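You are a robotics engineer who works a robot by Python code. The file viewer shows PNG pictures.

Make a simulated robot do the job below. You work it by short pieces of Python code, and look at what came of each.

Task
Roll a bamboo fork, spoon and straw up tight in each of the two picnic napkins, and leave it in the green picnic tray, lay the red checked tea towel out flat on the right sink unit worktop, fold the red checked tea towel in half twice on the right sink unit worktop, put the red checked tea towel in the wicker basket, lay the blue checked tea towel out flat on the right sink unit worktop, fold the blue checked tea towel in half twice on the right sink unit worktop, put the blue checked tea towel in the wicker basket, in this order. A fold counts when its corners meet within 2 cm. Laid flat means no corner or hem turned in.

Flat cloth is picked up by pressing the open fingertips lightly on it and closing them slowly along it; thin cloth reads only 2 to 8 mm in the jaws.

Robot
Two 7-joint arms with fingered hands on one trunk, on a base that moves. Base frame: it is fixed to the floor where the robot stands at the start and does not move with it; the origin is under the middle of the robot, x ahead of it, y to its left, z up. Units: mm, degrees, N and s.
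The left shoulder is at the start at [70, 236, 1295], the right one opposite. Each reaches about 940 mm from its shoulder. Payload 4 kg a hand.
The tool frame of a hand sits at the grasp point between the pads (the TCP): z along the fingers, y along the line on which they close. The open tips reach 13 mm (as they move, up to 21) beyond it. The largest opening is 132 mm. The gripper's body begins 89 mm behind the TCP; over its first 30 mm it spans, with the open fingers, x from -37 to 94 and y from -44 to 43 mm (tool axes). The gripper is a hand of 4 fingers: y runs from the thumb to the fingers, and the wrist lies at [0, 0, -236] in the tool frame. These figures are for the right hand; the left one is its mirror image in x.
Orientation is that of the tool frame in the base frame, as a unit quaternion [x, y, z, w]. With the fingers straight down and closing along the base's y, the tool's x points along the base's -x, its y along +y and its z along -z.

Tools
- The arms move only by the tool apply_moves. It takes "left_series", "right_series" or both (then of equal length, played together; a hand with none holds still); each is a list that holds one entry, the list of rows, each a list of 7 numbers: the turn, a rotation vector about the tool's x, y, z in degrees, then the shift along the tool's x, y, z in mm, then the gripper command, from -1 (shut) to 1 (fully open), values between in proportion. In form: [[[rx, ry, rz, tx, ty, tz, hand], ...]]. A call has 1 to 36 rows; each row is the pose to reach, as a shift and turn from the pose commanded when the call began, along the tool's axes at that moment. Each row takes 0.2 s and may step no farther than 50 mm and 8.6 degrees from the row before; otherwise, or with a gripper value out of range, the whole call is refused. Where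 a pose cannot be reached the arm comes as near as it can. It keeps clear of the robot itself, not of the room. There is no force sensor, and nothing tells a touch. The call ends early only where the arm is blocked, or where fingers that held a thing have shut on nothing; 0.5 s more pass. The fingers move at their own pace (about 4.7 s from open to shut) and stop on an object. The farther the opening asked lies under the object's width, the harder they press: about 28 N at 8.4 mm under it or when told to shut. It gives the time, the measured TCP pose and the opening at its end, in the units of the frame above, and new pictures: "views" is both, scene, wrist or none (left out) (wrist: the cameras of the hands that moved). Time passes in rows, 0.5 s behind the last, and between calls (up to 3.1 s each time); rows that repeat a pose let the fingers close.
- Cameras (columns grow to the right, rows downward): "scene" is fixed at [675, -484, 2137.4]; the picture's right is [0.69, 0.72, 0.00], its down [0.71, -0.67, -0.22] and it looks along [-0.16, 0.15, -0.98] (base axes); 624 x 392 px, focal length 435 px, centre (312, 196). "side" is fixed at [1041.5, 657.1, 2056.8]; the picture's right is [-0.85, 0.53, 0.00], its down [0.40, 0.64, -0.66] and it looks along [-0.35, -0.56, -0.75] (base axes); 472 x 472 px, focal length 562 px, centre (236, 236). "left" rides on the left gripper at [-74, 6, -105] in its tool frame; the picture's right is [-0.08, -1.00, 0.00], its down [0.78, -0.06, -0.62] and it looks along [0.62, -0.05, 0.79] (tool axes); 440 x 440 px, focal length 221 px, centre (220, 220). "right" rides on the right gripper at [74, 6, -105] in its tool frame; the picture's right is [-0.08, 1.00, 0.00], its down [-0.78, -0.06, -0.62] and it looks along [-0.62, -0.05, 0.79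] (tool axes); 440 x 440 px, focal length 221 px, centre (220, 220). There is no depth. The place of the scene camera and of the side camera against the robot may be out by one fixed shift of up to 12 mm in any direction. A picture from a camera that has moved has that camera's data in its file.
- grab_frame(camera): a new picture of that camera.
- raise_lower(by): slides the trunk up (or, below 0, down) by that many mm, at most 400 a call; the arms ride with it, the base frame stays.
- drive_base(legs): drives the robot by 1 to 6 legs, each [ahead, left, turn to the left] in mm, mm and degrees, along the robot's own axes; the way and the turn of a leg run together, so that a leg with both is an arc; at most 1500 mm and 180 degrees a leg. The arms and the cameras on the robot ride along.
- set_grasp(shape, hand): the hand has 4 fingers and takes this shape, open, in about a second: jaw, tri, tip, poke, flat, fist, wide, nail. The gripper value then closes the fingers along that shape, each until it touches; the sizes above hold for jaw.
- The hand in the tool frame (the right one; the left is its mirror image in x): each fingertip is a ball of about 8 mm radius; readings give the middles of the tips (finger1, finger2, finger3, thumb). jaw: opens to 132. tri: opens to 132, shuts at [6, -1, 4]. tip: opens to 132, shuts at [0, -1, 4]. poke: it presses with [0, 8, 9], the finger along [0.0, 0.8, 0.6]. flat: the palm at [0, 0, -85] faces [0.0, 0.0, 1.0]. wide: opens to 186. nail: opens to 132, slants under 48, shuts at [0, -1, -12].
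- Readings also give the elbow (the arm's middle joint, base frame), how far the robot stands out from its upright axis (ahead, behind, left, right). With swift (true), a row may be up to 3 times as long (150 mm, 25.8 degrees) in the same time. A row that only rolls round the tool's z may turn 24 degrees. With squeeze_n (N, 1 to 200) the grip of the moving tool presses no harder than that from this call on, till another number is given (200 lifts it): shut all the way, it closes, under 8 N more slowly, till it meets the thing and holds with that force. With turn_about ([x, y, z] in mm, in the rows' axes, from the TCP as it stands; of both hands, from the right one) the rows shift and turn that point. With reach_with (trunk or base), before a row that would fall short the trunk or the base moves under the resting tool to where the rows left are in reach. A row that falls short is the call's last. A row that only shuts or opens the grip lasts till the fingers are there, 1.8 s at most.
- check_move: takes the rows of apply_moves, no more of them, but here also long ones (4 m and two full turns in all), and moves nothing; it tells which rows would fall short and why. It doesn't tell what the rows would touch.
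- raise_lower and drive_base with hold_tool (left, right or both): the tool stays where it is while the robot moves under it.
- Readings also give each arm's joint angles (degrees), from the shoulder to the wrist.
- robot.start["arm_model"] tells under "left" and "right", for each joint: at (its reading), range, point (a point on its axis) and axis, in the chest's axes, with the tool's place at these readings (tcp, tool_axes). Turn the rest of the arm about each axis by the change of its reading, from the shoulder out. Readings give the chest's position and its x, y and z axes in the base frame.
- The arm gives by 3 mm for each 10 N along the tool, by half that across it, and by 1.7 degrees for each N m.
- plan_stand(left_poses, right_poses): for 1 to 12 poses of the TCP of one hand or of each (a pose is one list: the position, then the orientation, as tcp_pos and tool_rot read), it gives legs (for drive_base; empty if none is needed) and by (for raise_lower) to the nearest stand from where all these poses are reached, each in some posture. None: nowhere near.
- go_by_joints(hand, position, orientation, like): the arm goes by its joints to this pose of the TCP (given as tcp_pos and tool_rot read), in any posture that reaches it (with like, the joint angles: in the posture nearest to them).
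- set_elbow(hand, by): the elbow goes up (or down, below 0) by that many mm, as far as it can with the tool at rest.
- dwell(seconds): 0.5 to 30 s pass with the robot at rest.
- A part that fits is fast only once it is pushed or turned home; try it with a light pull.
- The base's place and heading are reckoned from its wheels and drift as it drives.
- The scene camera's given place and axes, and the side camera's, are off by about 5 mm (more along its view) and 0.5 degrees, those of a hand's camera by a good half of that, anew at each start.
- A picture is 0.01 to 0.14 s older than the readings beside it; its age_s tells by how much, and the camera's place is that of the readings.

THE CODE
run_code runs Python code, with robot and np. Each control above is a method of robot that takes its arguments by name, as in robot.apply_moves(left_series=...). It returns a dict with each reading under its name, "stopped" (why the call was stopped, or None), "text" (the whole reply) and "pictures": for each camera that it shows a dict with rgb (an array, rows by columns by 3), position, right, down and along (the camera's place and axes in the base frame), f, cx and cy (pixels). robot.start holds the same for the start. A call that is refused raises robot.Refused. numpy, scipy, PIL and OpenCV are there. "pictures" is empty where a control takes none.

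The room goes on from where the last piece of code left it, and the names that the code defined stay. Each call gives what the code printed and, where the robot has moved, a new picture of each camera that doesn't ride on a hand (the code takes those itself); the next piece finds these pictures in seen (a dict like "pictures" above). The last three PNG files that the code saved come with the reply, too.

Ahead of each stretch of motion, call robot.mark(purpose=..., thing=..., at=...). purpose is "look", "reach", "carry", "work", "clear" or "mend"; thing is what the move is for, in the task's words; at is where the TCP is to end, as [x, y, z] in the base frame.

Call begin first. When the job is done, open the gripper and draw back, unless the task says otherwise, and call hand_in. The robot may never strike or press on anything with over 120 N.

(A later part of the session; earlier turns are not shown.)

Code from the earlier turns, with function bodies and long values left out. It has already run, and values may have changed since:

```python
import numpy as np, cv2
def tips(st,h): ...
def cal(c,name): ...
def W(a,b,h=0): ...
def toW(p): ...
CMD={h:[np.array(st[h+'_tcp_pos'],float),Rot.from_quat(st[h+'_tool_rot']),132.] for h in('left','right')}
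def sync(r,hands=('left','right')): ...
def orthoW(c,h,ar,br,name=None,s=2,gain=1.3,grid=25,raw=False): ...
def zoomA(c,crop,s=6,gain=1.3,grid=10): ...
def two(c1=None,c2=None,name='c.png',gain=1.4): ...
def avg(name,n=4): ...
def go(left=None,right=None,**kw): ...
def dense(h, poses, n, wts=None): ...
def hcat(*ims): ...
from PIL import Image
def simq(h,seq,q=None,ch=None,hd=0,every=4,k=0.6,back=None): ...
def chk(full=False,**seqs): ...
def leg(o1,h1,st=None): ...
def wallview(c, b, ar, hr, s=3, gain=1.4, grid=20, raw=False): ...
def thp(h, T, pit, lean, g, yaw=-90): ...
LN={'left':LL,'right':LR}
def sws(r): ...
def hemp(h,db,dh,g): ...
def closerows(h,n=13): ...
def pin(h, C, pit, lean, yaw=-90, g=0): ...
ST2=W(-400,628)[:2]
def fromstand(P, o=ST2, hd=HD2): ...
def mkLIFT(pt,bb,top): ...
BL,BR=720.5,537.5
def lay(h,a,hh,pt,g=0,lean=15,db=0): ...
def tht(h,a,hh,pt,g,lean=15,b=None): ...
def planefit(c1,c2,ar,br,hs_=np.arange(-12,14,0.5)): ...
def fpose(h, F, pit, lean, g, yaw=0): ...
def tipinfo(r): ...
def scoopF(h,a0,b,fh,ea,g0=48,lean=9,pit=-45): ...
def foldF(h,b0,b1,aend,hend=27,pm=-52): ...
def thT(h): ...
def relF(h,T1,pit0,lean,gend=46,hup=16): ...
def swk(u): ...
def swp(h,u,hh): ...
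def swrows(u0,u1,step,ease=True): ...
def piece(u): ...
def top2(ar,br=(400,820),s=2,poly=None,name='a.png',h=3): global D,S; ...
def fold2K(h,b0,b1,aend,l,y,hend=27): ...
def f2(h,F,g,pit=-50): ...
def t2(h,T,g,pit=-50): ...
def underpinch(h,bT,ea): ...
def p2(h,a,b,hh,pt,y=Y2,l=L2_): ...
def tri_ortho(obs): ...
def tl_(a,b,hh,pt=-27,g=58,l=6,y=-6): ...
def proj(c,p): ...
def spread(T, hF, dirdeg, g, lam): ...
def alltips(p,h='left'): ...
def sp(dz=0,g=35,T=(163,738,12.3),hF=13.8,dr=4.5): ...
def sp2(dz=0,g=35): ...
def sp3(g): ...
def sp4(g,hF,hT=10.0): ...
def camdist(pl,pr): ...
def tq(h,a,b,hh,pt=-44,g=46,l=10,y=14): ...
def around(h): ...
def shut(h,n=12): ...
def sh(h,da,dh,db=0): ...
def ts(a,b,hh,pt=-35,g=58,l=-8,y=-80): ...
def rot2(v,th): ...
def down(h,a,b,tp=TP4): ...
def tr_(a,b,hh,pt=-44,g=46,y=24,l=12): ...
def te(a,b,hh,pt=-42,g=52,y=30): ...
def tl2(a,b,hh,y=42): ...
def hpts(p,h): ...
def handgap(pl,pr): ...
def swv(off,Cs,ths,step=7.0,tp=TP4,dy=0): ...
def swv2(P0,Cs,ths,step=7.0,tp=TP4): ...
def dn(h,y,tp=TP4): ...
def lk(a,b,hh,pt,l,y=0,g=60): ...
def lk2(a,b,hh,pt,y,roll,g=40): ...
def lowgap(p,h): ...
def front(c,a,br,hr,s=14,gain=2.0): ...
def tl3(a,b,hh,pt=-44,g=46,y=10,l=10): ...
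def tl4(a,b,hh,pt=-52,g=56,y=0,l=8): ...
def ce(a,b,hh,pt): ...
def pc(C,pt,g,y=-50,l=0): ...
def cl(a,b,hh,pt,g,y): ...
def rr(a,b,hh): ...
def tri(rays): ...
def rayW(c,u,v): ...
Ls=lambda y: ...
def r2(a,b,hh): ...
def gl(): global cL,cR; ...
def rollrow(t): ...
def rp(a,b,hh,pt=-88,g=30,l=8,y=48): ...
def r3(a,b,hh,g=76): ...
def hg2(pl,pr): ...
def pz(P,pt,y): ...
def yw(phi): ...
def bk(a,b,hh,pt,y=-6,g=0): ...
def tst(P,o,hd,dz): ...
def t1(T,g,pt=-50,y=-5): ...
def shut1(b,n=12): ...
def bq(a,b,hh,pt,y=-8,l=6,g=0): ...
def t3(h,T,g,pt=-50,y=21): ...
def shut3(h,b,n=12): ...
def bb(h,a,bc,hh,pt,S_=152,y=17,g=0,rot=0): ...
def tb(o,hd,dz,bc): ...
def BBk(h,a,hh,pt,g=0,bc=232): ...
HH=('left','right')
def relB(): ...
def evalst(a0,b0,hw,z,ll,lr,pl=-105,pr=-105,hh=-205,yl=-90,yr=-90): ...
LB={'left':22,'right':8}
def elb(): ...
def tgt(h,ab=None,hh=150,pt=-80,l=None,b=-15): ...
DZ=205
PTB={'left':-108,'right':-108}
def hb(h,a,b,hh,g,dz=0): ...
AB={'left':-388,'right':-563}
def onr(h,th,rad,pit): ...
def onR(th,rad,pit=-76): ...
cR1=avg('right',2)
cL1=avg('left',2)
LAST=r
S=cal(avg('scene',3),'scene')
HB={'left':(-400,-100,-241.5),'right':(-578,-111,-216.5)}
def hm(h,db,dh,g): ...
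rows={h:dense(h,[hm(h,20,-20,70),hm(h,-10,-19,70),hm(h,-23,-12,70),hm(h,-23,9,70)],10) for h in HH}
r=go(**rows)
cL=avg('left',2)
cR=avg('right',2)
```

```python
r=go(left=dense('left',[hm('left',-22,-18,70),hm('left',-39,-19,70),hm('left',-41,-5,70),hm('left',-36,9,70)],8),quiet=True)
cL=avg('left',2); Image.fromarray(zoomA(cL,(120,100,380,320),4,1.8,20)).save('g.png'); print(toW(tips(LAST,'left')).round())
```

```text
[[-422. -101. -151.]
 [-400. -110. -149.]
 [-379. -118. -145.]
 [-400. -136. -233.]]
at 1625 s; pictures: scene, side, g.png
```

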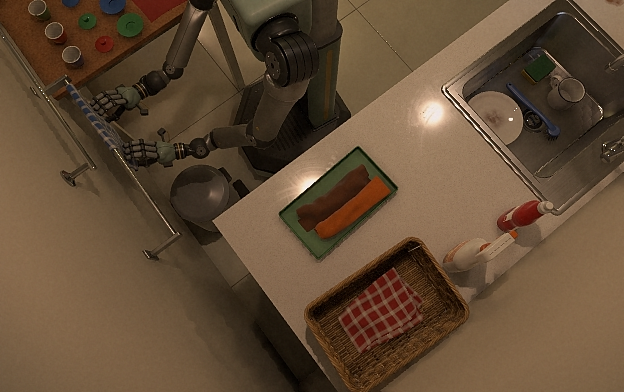

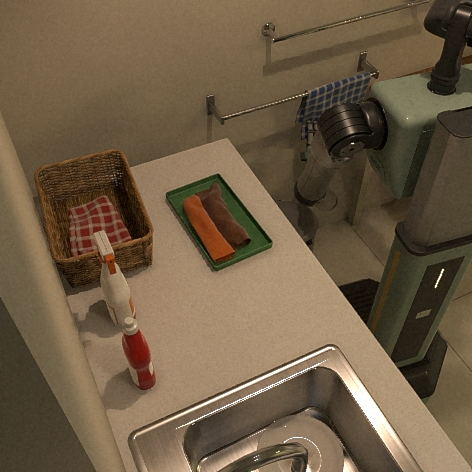

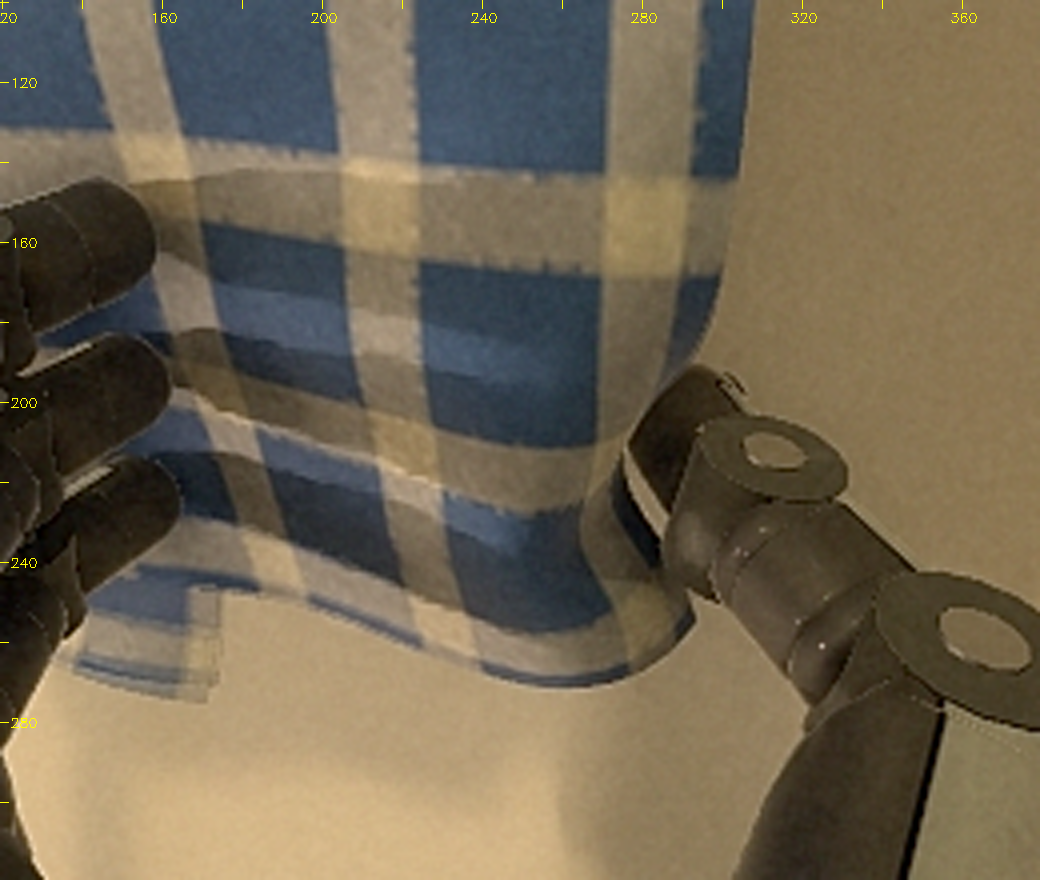

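```python
PTB['left']=-120; LB['left']=10
rows=dense('left',[hm('left',-30,-18,78),hm('left',-34,-22,78),hm('left',-38,-6,78),hm('left',-32,9,78)],10,wts=[4,2,2,2])
print([handgap(p,CMD['right']) for p in rows]); simq('left',rows,hd=LAST['robot x, y, heading'][2],every=10)
r=go(left=rows,quiet=True)
cL=avg('left',2); Image.fromarray(zoomA(cL,(120,100,380,320),4,1.8,20)).save('g.png'); print(toW(tips(LAST,'left')).round(),elb())
```

```text
[48, 49, 51, 53, 55, 56, 49, 43, 38, 35]
   left 9 0.0 m 9 [ 13. -14.  -7.  33.  -4.  72. -23.] sw -24 elb [-228.  312.  -50.]
left hand would fall short: row 3, 4, 5, 6, 7, 8, 9, 10 (row 3: the arm would meet the robot's body; short by 8.0 mm and 4.0 degrees; the last pose is in reach with the trunk moved by -100.0 mm; with reach_with the robot looks for a place from which the rows are in reach)
NOT RUN
[[-422. -101. -151.]
 [-400. -110. -149.]
 [-379. -118. -145.]
 [-400. -136. -233.]] {'left': ([-143.0, 278.0, -54.0], [20.0, 5.0, -74.0, 44.0, 66.0, 21.0, 45.0]), 'right': ([-672.0, 411.0, -66.0], [6.0, 14.0, -34.0, 66.0, 28.0, 37.0, 24.0])}
at 1626 s; pictures: scene, side, g.png
```

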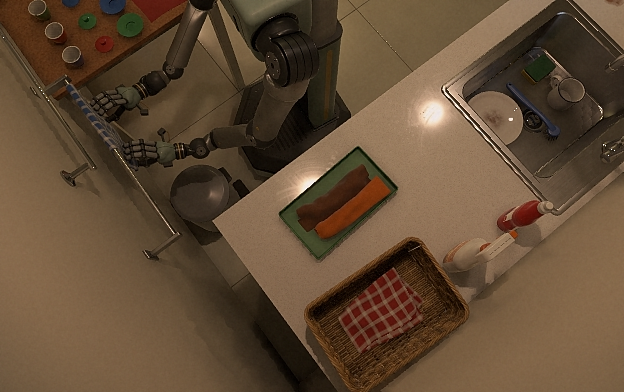

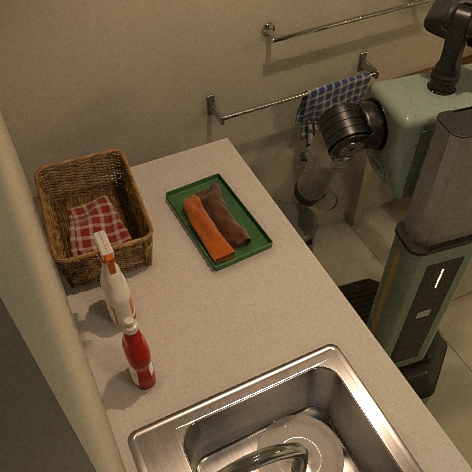

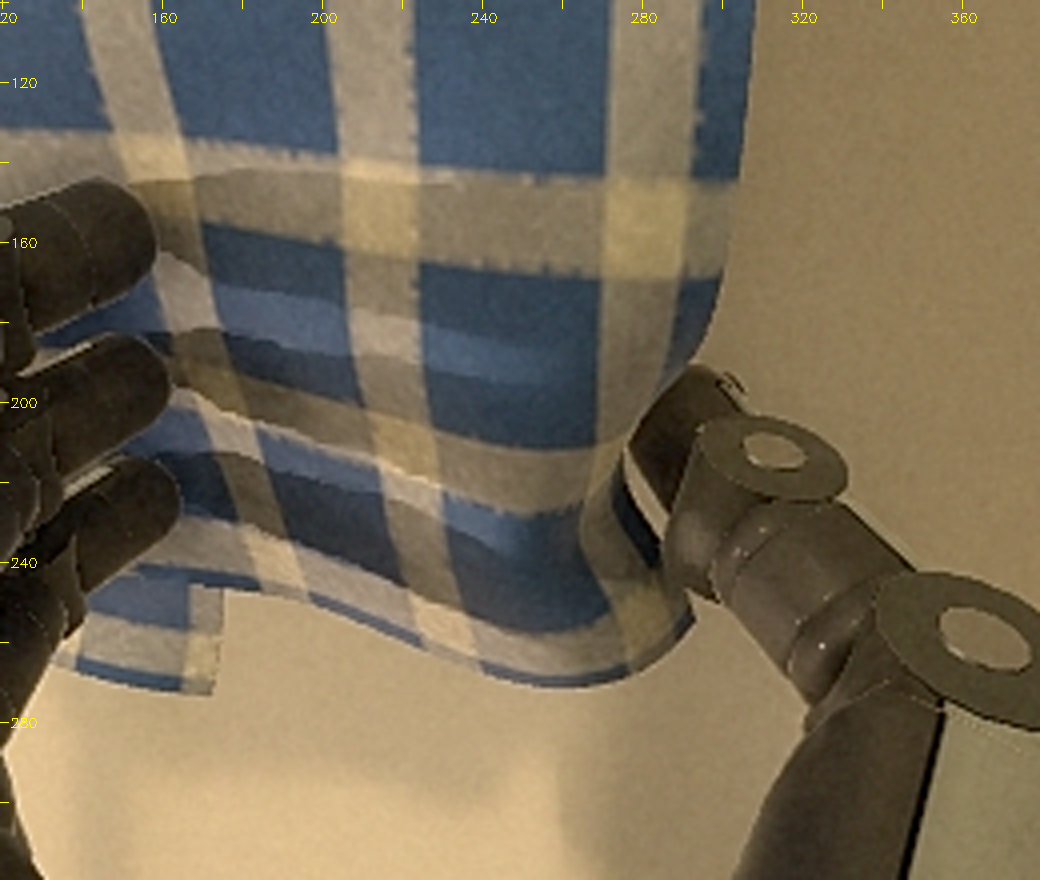

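```python
import inspect
PTB['left']=-108; LB['left']=22
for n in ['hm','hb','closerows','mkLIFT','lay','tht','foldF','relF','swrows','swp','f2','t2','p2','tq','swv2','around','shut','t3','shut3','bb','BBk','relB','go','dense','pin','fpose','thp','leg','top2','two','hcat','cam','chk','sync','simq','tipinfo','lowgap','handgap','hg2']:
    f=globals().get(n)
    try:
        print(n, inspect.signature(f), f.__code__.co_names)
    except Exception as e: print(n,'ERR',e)
a=robot.grab_frame(camera='left'); b=robot.grab_frame(camera='right')
from PIL import Image
im=np.hstack([a['pictures']['left']['rgb'],b['pictures']['right']['rgb']])
Image.fromarray(im).resize((1760,880),Image.LANCZOS).save('c.png')
```

```text
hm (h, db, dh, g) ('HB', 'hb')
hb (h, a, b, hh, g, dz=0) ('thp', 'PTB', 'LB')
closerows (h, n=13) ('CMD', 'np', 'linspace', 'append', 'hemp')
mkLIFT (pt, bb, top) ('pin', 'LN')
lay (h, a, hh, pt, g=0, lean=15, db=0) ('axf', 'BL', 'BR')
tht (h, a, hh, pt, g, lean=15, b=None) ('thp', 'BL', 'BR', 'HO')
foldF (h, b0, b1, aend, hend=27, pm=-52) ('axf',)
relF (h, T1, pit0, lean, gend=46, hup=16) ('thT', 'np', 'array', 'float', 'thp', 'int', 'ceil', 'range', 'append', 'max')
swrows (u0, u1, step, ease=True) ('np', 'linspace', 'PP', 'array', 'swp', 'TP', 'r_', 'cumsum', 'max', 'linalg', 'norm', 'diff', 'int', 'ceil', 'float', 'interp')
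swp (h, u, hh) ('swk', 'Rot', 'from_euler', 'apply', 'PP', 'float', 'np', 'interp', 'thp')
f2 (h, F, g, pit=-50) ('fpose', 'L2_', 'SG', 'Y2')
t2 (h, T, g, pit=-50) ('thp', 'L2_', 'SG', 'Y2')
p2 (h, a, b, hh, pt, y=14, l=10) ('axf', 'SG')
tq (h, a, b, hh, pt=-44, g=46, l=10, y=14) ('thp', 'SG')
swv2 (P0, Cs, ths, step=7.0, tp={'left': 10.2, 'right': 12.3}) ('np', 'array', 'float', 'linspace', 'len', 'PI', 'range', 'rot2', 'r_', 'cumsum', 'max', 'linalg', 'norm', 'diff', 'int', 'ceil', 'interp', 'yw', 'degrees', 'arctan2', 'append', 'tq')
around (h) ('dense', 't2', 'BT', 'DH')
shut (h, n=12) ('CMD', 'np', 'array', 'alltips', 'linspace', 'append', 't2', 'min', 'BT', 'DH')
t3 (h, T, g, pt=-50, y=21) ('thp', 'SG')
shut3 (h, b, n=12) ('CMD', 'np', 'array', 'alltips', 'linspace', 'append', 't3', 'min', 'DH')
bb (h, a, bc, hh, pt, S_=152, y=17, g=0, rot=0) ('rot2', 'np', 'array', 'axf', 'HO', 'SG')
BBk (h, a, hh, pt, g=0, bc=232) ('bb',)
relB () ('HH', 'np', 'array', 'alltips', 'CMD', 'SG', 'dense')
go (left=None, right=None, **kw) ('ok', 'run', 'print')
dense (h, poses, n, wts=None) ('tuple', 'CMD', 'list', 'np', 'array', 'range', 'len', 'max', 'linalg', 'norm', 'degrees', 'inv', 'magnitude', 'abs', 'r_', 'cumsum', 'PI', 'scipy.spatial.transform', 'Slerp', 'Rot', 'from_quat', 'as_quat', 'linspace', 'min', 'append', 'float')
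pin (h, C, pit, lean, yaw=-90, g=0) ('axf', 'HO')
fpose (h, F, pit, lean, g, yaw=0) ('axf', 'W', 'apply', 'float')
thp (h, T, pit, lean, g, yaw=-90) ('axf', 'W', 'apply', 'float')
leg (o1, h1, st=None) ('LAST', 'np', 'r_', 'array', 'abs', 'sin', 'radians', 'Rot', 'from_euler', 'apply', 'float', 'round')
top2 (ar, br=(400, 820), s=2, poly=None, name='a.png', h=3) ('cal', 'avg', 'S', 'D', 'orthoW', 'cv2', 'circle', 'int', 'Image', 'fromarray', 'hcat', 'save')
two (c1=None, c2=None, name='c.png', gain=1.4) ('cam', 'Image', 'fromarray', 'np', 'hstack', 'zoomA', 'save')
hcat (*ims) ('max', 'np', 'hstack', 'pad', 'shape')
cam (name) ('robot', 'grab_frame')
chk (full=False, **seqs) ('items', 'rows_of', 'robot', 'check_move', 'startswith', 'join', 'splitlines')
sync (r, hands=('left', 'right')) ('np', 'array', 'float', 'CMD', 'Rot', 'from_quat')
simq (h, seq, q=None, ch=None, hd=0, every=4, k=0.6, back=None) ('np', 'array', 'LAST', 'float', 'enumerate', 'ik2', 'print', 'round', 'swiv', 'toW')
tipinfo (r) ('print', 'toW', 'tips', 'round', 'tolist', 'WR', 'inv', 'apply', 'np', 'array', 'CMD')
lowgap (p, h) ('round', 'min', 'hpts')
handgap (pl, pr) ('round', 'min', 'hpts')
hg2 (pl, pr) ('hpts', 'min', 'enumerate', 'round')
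at 1626 s; pictures: c.png
```

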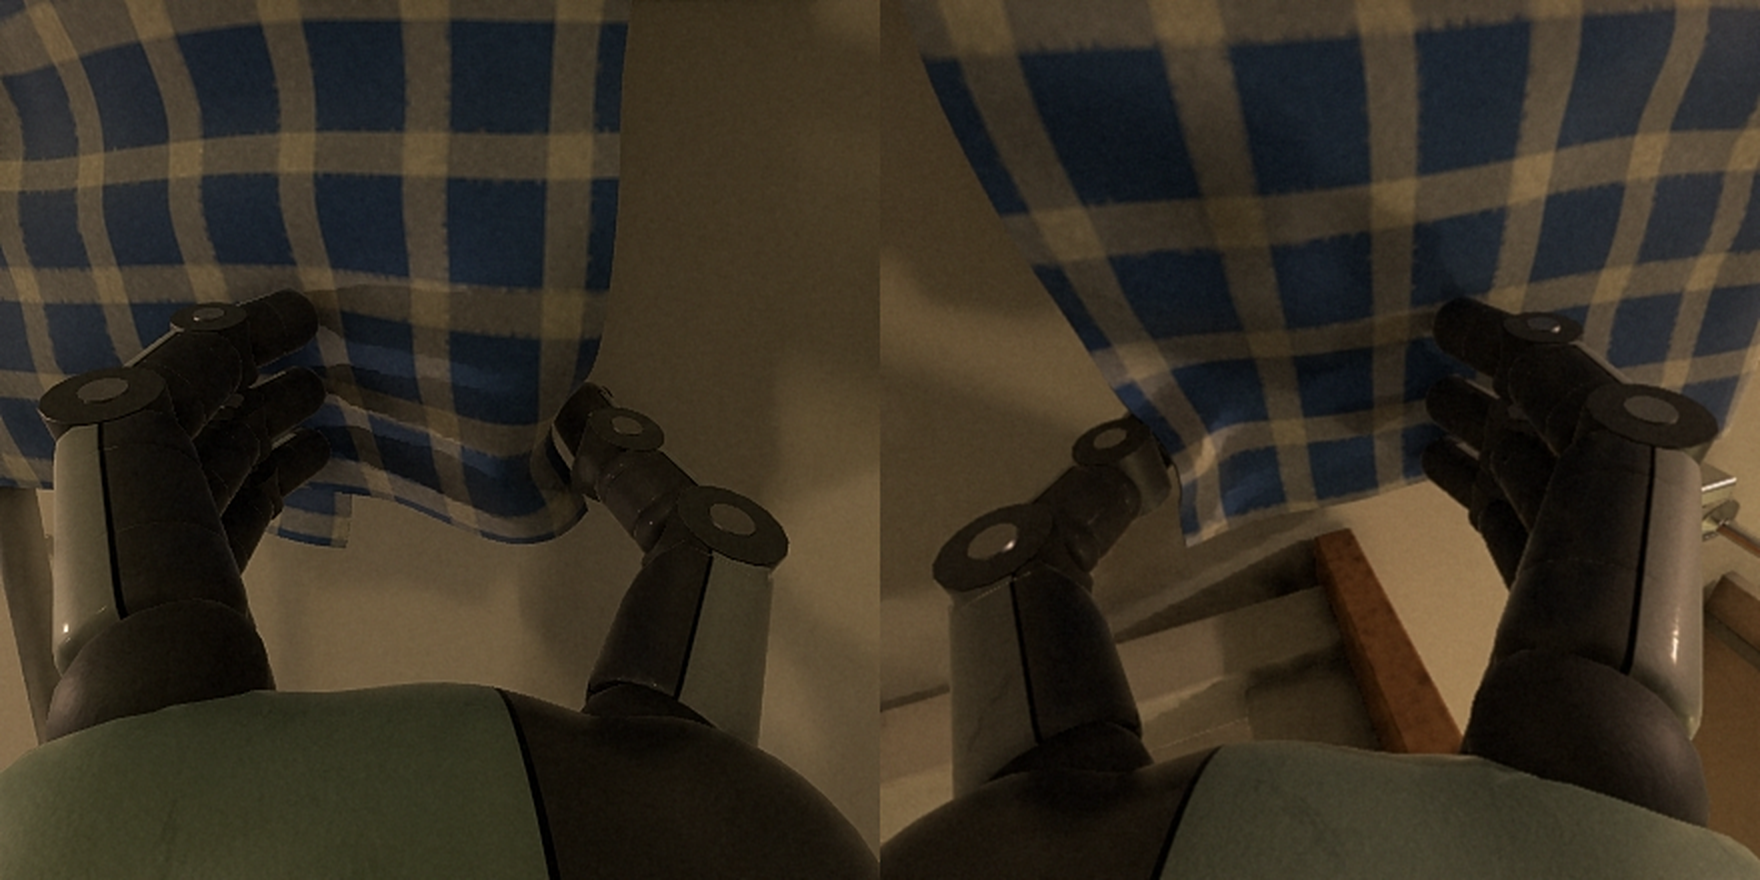

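```python
robot.mark(purpose='reach',thing='blue checked tea towel',at=[float(x) for x in W(-490,-107,-210)])
n=13
R_=[hm('right',-23+16*u,9+9*u,70*(1-u)) for u in np.linspace(0,1,n+1)[1:]]
R_+= [R_[-1]]*3
L_=dense('left',[hm('left',-30,-8,76),hm('left',-30,-20,88)],16)
print(chk(left=L_,right=R_))
r=go(left=L_,right=R_)
if r: tipinfo(r)
a=robot.grab_frame(camera='left'); b=robot.grab_frame(camera='right')
def show2(g=1.5):
    a=robot.grab_frame(camera='left'); b=robot.grab_frame(camera='right')
    im=np.hstack([a['pictures']['left']['rgb'],b['pictures']['right']['rgb']]).astype(float)*g
    Image.fromarray(im.clip(0,255).astype('uint8')).resize((1540,770),Image.LANCZOS).save('c.png')
show2()
```

```text
OK
left W [-399.3 -109.4 -211.5] err [-0.8  0.4 -0.2] rot err [-0.1 -0.2 -0.2] gap 85.8 jaw
   tips [[-23.6, 52.2, 5.4], [0.3, 51.4, 5.2], [22.6, 52.2, 4.8], [0.3, -53.2, 4.0]] tip h [-163.  -161.1 -157.9 -260.9]
   q [19.0, -0.4, -69.0, 33.1, 66.7, 28.8, 48.4] elbow [184.9, -256.0, 855.2]
right W [-578.7 -112.1 -190.7] err [-0.1 -1.  -0.5] rot err [0.1 0.  0. ] gap 4.2 jaw
   tips [[23.0, 4.6, 1.9], [-0.2, 9.9, 4.8], [-23.2, 3.2, 2.4], [-0.3, -5.3, 0.3]] tip h [-186.7 -179.8 -185.9 -195.6]
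   q [7.0, 11.7, -33.4, 59.5, 27.7, 41.8, 25.0] elbow [-282.8, -92.0, 842.2]
t 1629.6 chest [28.1, -24.6, 1179.6] stopped None
left [[-423.0, -89.5, -163.0], [-400.7, -98.2, -161.1], [-379.9, -105.6, -157.9], [-400.7, -129.4, -260.9]] gap 85.8 
    tool [[-23.6, 52.2, 5.4], [0.3, 51.4, 5.2], [22.6, 52.2, 4.8], [0.3, -53.2, 4.0]] err [-0.8  0.4 -0.2]
right [[-555.6, -109.5, -186.7], [-578.2, -113.7, -179.8], [-601.3, -116.5, -185.9], [-578.9, -114.1, -195.6]] gap 4.2 
    tool [[23.0, 4.6, 1.9], [-0.2, 9.9, 4.8], [-23.2, 3.2, 2.4], [-0.3, -5.3, 0.3]] err [-0.1 -1.  -0.5]
at 1630 s; pictures: scene, side, c.png
```

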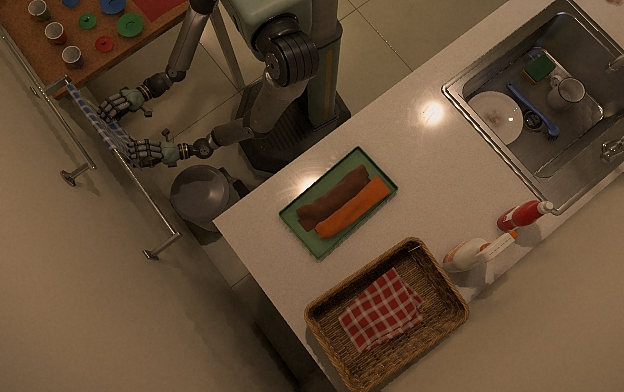

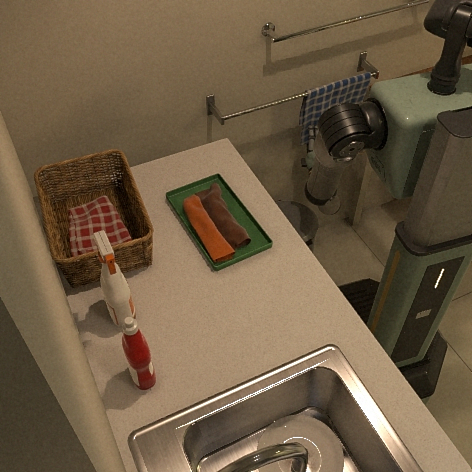

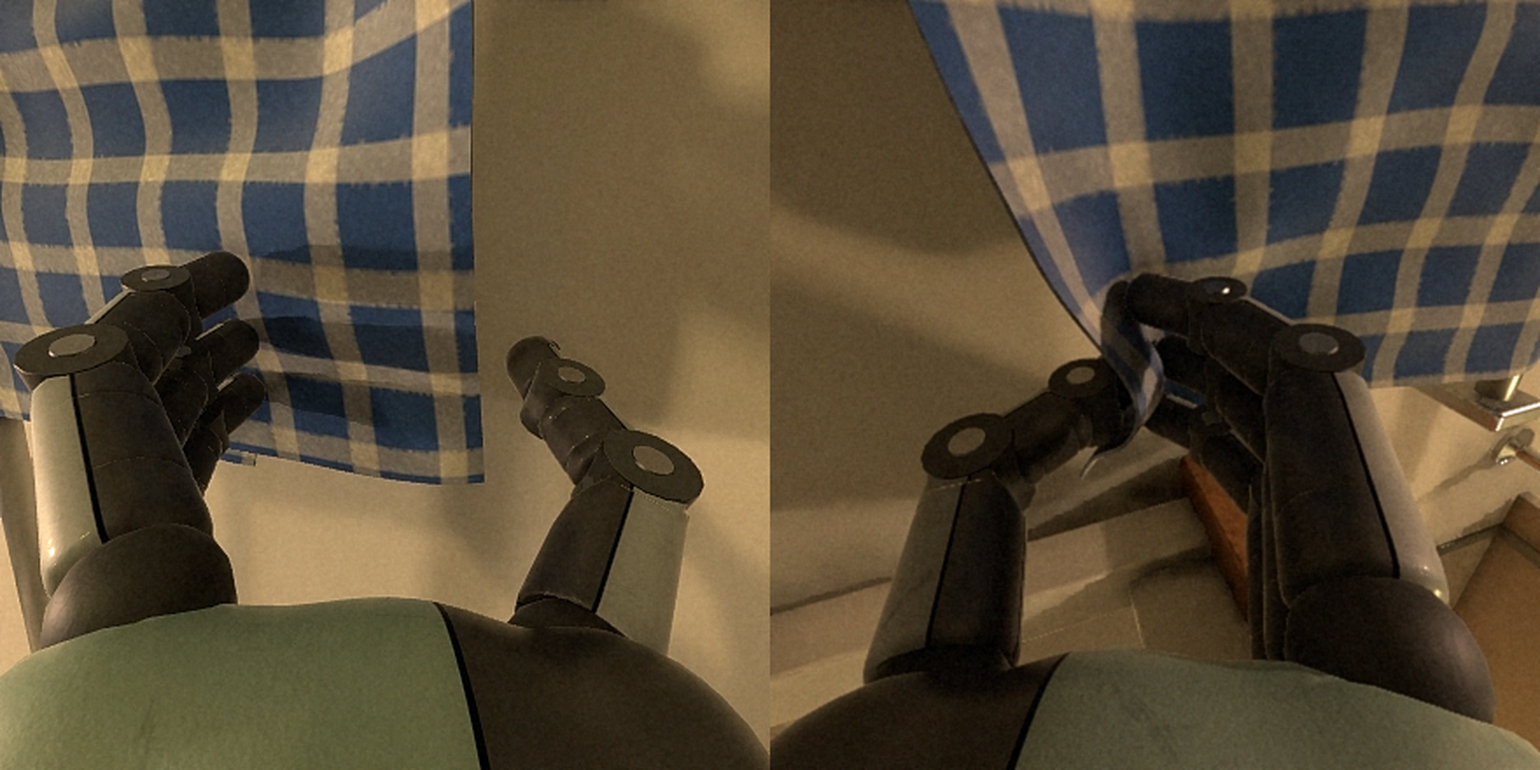

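```python
R_=dense('right',[hm('right',12,20,0),hm('right',12,20,0)],10)
L_=dense('left',[hm('left',-34,-14,90),hm('left',-34,12,90)],10)
print(chk(left=L_,right=R_))
r=go(left=L_,right=R_)
if r: tipinfo(r)
show2()
```

```text
OK
left W [-398.3 -112.9 -178.3] err [0.2 0.6 0. ] rot err [ 0.  -0.  -0.3] gap 87.8 jaw
   tips [[-23.6, 52.2, 5.4], [-0.5, 52.3, 4.4], [22.6, 52.2, 4.8], [0.0, -54.1, 4.2]] tip h [-129.7 -127.3 -124.7 -228.6]
   q [20.1, 8.6, -75.6, 51.0, 65.6, 18.1, 42.0] elbow [237.0, -271.0, 856.0]
right W [-578.4  -93.7 -189.2] err [ 0.1 -1.6 -1. ] rot err [0.1 0.  0. ] gap 0.4 jaw
   tips [[22.7, 2.2, 2.2], [-0.4, 10.5, 6.9], [-23.4, 1.1, 1.8], [-0.2, -3.8, 1.7]] tip h [-187.4 -177.1 -186.6 -192.3]
   q [4.0, 13.3, -33.6, 63.6, 28.4, 41.0, 24.6] elbow [-287.9, -73.0, 839.9]
t 1633.3 chest [28.2, -24.6, 1179.6] stopped None
left [[-422.0, -93.1, -129.7], [-400.2, -100.5, -127.3], [-378.9, -109.2, -124.7], [-400.1, -133.2, -228.6]] gap 87.8 
    tool [[-23.6, 52.2, 5.4], [-0.5, 52.3, 4.4], [22.6, 52.2, 4.8], [0.0, -54.1, 4.2]] err [0.2 0.6 0. ]
right [[-555.6, -92.1, -187.4], [-577.9, -97.1, -177.1], [-601.3, -98.2, -186.6], [-578.4, -96.5, -192.3]] gap 0.4 
    tool [[22.7, 2.2, 2.2], [-0.4, 10.5, 6.9], [-23.4, 1.1, 1.8], [-0.2, -3.8, 1.7]] err [ 0.1 -1.6 -1. ]
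at 1634 s; pictures: scene, side, c.png
```

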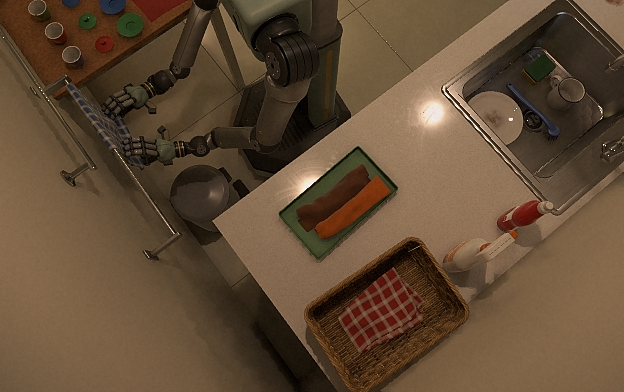

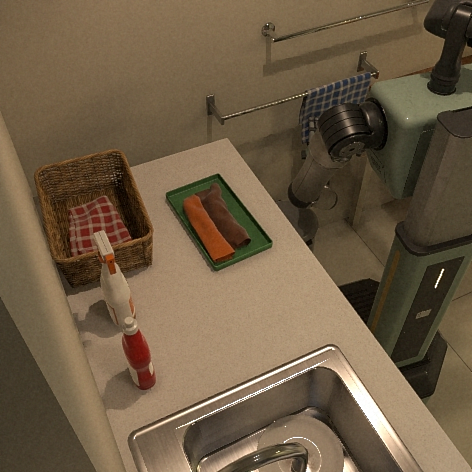

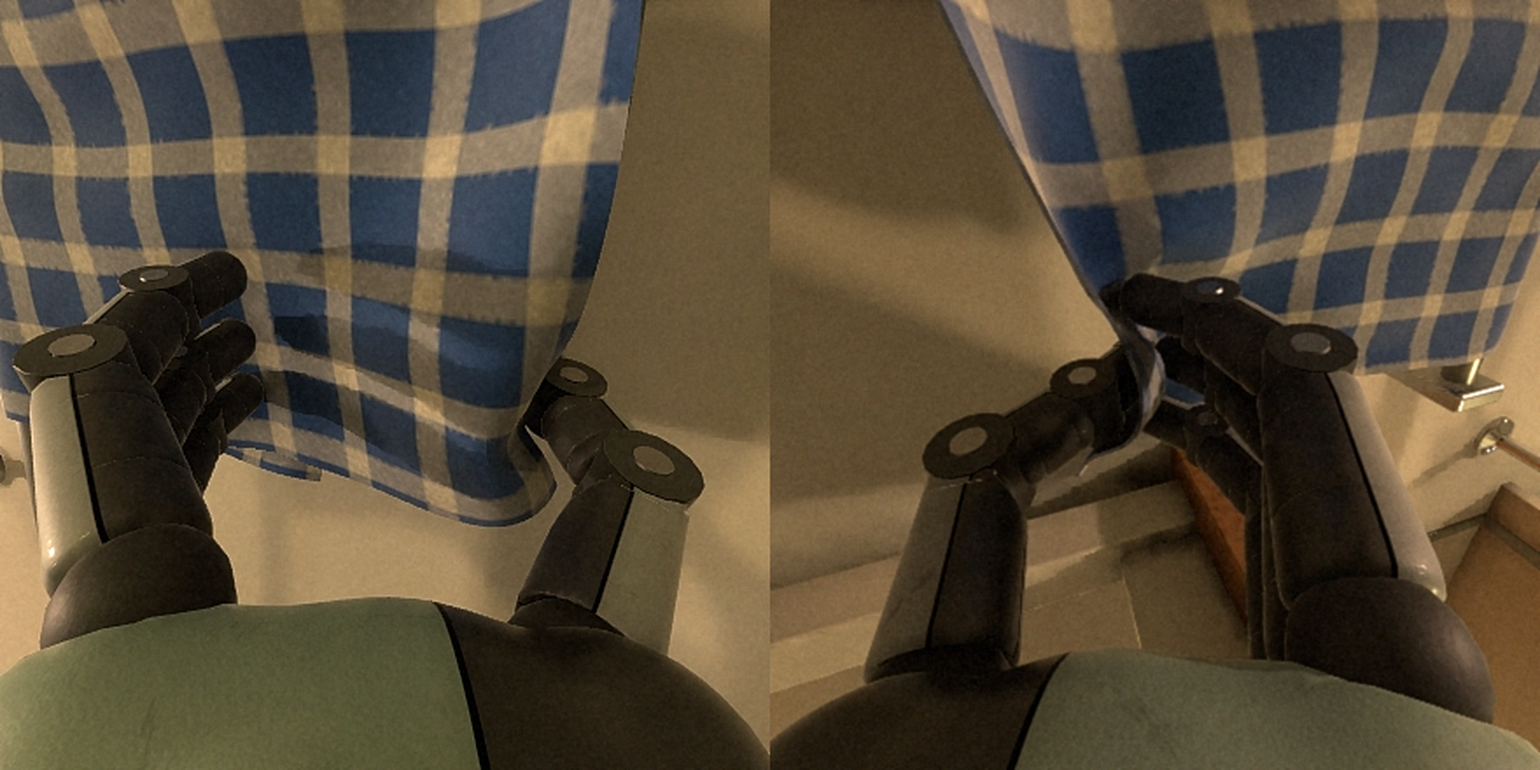

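```python
n=16
L_=[hm('left',-34+29*u,12+9*u,90*(1-u)) for u in np.linspace(0,1,n+1)[1:]]
L_+=[L_[-1]]*3
print(chk(left=L_))
r=go(left=L_)
if r: tipinfo(r)
show2()
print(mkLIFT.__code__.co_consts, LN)
```

```text
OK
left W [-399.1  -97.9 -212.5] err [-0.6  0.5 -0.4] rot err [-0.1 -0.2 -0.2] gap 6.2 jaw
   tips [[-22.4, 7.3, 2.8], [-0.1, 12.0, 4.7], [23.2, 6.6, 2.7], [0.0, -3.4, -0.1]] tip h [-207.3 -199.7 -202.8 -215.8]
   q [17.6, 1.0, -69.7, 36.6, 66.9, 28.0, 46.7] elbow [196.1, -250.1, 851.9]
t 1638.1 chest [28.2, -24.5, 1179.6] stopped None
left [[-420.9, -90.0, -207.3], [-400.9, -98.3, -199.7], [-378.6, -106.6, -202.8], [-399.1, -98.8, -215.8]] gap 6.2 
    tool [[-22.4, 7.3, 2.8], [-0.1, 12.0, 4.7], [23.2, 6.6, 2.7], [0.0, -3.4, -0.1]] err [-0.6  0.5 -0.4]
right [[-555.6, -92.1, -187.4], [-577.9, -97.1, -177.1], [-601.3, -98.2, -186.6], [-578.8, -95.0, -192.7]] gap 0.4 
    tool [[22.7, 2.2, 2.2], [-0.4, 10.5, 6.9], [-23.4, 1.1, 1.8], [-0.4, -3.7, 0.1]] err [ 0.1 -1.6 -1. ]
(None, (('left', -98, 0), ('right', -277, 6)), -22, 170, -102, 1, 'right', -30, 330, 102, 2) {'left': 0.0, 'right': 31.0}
at 1638 s; pictures: scene, side, c.png
```

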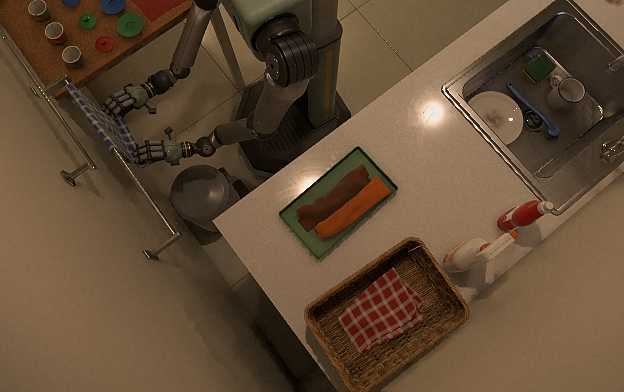

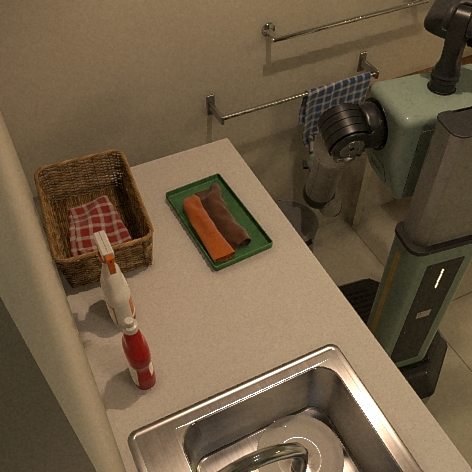

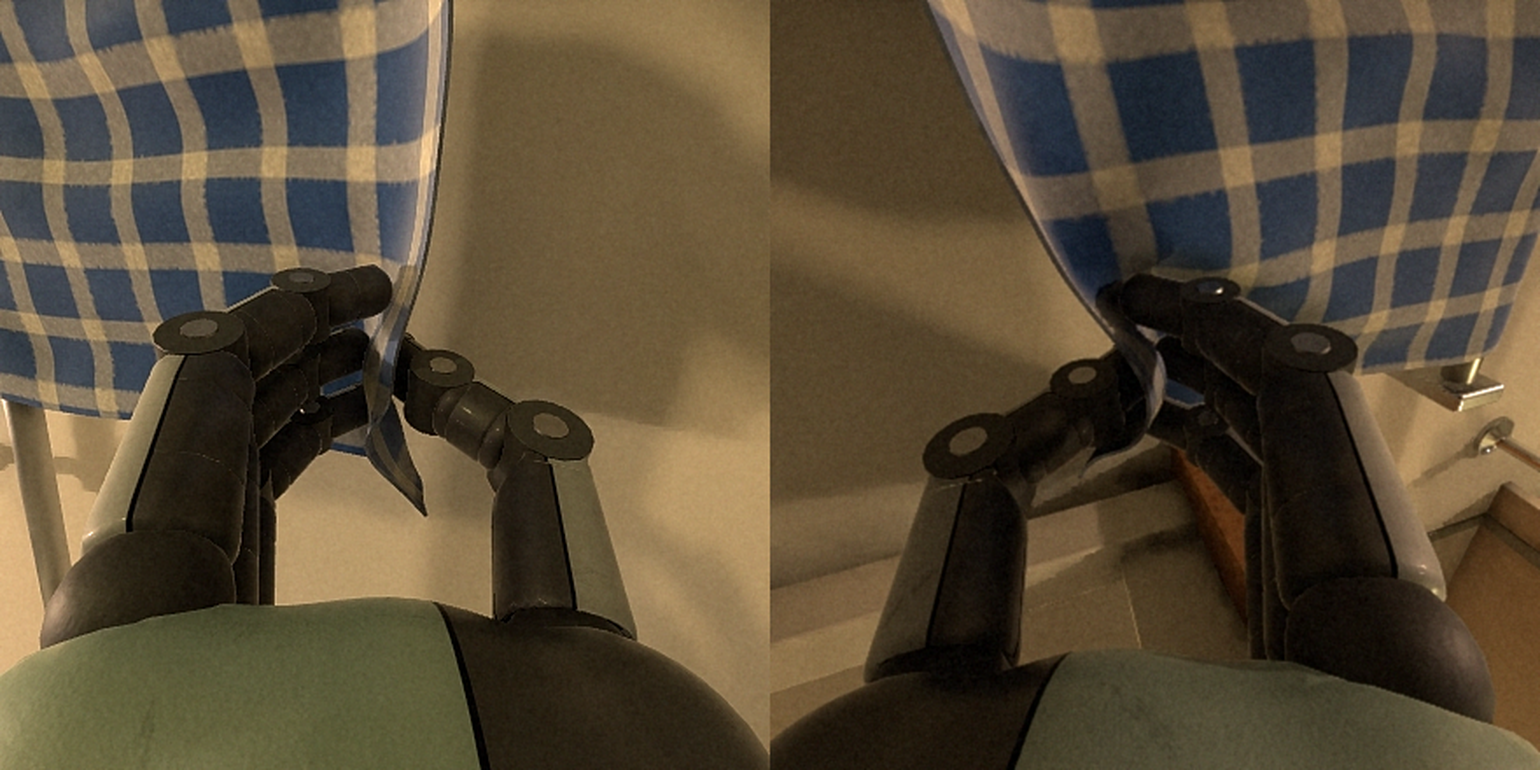

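```python
robot.mark(purpose='carry',thing='blue checked tea towel',at=[float(x) for x in W(-490,-35,485)])
r=robot.raise_lower(by=95); sync(r)
for h in HH: CMD[h]=list(CMD[h]); CMD[h][2]=0
print(r['stopped'], [toW(CMD[h][0]).round(0) for h in HH])
AA={'left':-396,'right':-583}
S={h:dense(h,[pin(h,(AA[h],-45,-70),-106,{'left':18,'right':10}[h]),pin(h,(AA[h],-22,50),-102,{'left':15,'right':12}[h])],14) for h in HH}
print(chk(**S), hg2(S['left'][-1],S['right'][-1]))
r=go(**S)
if r:
    r=robot.raise_lower(by=127); sync(r)
    for h in HH: CMD[h]=list(CMD[h]); CMD[h][2]=0
    print(r['stopped'], [toW(CMD[h][0]).round(0) for h in HH])
show2()
```

```text
None [array([-400.,  -98., -118.]), array([-579.,  -93.,  -94.])]
OK (46, 0, 0)
left W [-394.3  -16.9   51. ] err [0.5 0.7 0.9] rot err [-0.1  0.1 -0.1] gap 0.0 jaw
   tips [[-22.8, 2.9, 2.6], [-0.7, 12.4, 7.5], [22.7, -0.2, 3.2], [0.2, -1.8, 1.9]] tip h [53.2 64.6 52.6 49.6]
   q [10.7, 21.5, -76.3, 104.1, 69.0, -1.0, 6.7] elbow [325.1, -231.8, 947.1]
right W [-583.2  -17.7   51.2] err [ 0.8 -0.2  1.1] rot err [-0.3 -0.  -0.4] gap 0.9 jaw
   tips [[22.8, 3.1, 2.9], [-0.4, 10.5, 6.9], [-23.4, 1.1, 1.8], [-0.4, -3.7, 0.1]] tip h [53.7 62.9 53.8 47.6]
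   q [-11.9, 35.9, -33.7, 112.0, 27.6, 11.3, 20.8] elbow [-392.9, 38.0, 983.9]
t 1643.7 chest [28.4, -23.9, 1274.0] stopped None
None [array([-395.,  -17.,  177.]), array([-584.,  -17.,  177.])]
at 1646 s; pictures: scene, side, c.png
```

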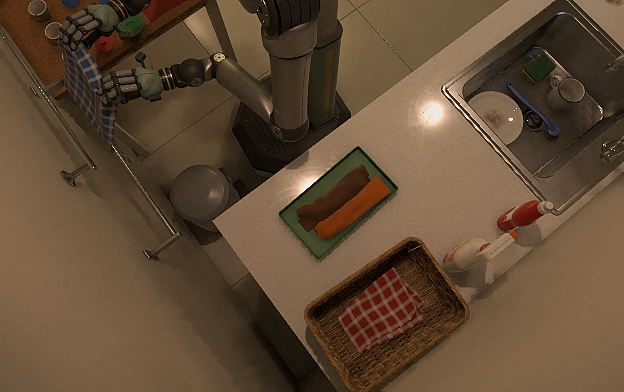

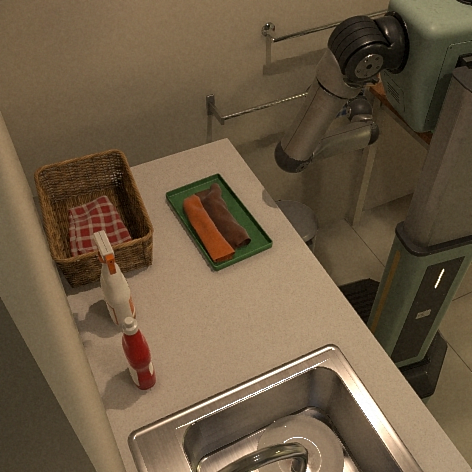

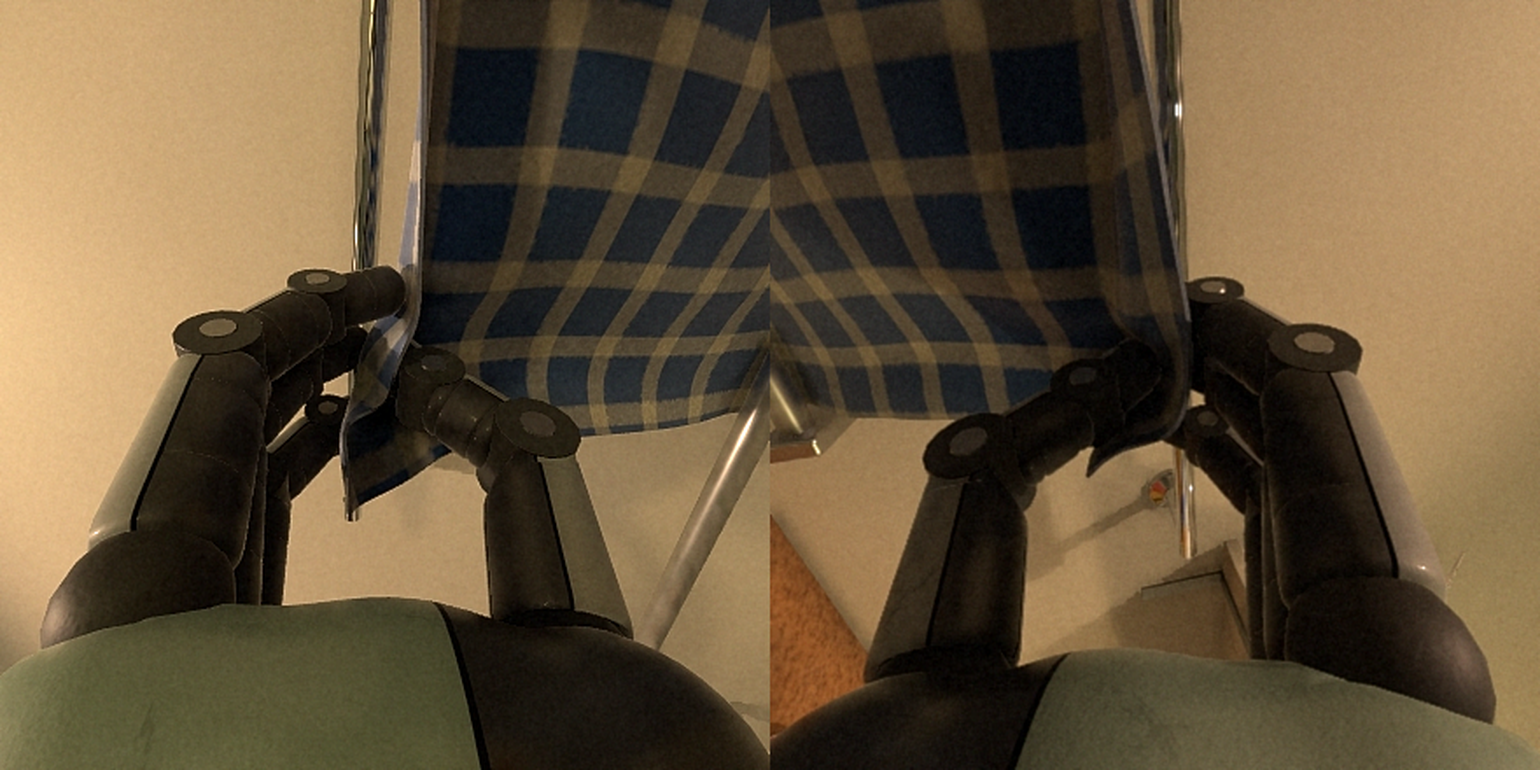

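```python
A2={'left':-345,'right':-539}
S={h:dense(h,[pin(h,(AA[h],-28,330),-102,{'left':15,'right':15}[h]),pin(h,(A2[h],-42,485),-100,{'left':13,'right':20}[h])],22) for h in HH}
print(chk(**S), hg2(S['left'][-1],S['right'][-1]))
r=go(**S)
print(leg(ST2,-5.75), BL, BR)
show2()
```

```text
OK (67, 0, 0)
left W [-345.5  -39.3  485.4] err [-1.5 -1.8  0.2] rot err [-0.3 -0.4  0. ] gap 0.0 jaw
   tips [[-23.0, 4.3, 4.4], [-0.7, 12.4, 7.5], [22.7, -0.2, 3.2], [0.2, -1.8, 1.9]] tip h [489.5 498.9 486.7 484. ]
   q [31.2, 11.0, -61.6, 144.2, 83.4, -42.5, -45.5] elbow [240.1, -338.0, 1112.2]
right W [-540.2  -41.2  486.6] err [ 0.4 -3.6  1.3] rot err [ 0.  -0.2 -0.1] gap 0.9 jaw
   tips [[23.4, 6.0, 3.9], [-0.4, 10.5, 6.9], [-23.4, 1.1, 1.8], [-0.4, -3.7, 0.1]] tip h [491.7 498.1 489.4 483. ]
   q [21.2, 50.2, -24.8, 142.6, -0.5, -38.6, 51.4] elbow [-492.0, -88.8, 1194.9]
t 1651.1 chest [28.1, -26.5, 1400.5] stopped None
[-140.0, 51.0, 97.2] 720.5 537.5
at 1651 s; pictures: scene, side, c.png
```

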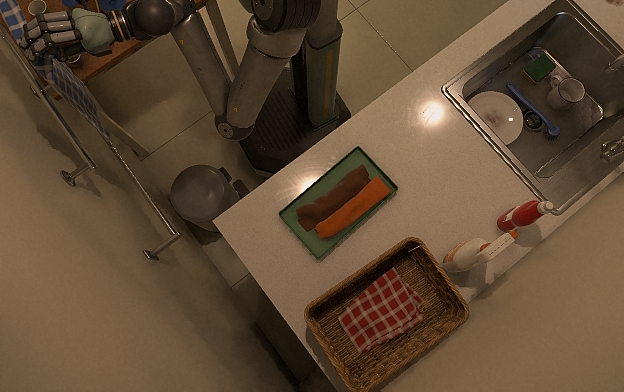

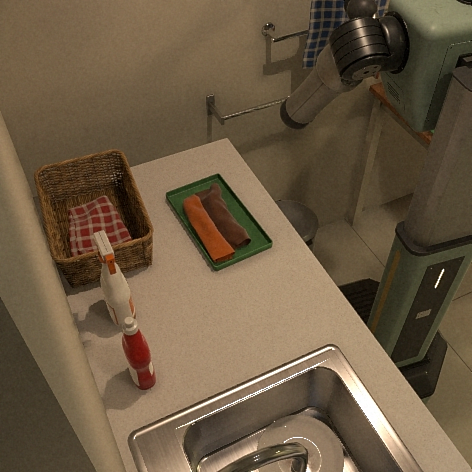

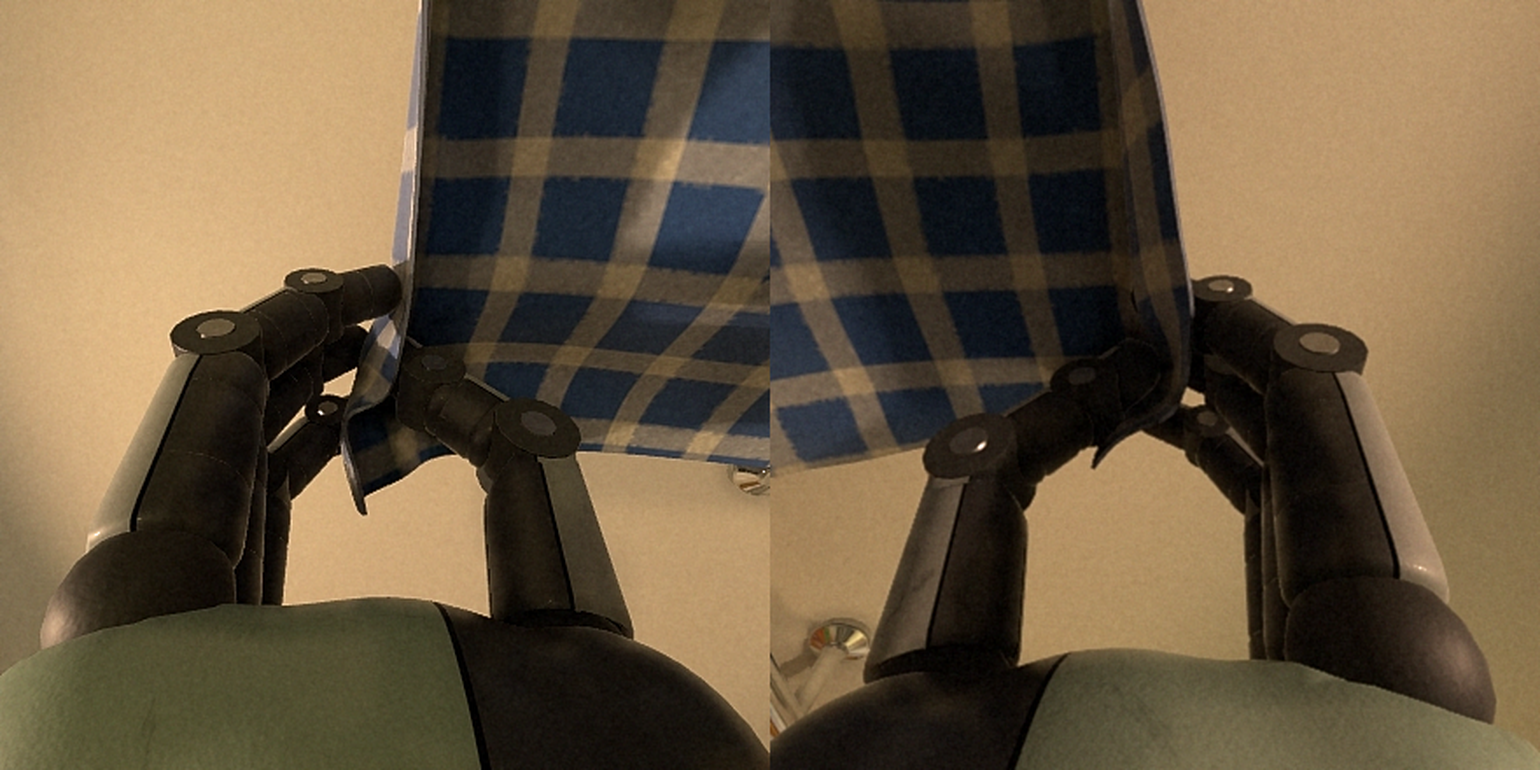

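```python
robot.mark(purpose='carry',thing='blue checked tea towel',at=[float(x) for x in W(330,629,455)])
r=robot.drive_base(legs=[leg(ST2,-5.75)]); sync(r)
for h in HH: CMD[h]=list(CMD[h]); CMD[h][2]=0
print(r['stopped'], [toW(CMD[h][0]).round(0) for h in HH], leg(ST2,-5.75))
BL,BR=726.5,531.5
S={h:dense(h,[lay(h,330,455,-94),lay(h,412,408,-86)],16) for h in HH}
print(chk(**S), hg2(S['left'][-1],S['right'][-1]))
if r['stopped'] is None: r=go(**S)
show2()
```

```text
None [array([132., 719., 486.]), array([163., 526., 486.])] [-140.0, 51.0, 97.2]
OK (61, 0, 0)
left W [407.4 724.7 408.3] err [-0.3 -3.   1. ] rot err [-0.2 -0.4  0.1] gap 0.0 jaw
   tips [[-23.0, 4.3, 4.4], [-0.7, 12.4, 7.5], [22.7, -0.2, 3.2], [0.2, -1.8, 1.9]] tip h [412.7 420.2 407.5 406.4]
   q [46.5, 22.4, -37.7, 94.7, -4.5, -39.2, 44.3] elbow [341.9, 430.9, 1192.9]
right W [407.5 531.5 413.4] err [-0.2  1.2  0.6] rot err [ 0.  -0.  -0.1] gap 0.9 jaw
   tips [[23.4, 6.0, 3.9], [-0.4, 10.5, 6.9], [-23.4, 1.1, 1.8], [-0.4, -3.7, 0.1]] tip h [419.5 423.4 414.  409.7]
   q [43.5, 24.6, -32.8, 98.1, -5.3, -41.7, 43.1] elbow [277.1, -281.0, 1185.0]
t 1659.9 chest [-1.7, 104.3, 1400.9] stopped None
at 1660 s; pictures: scene, side, c.png
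```

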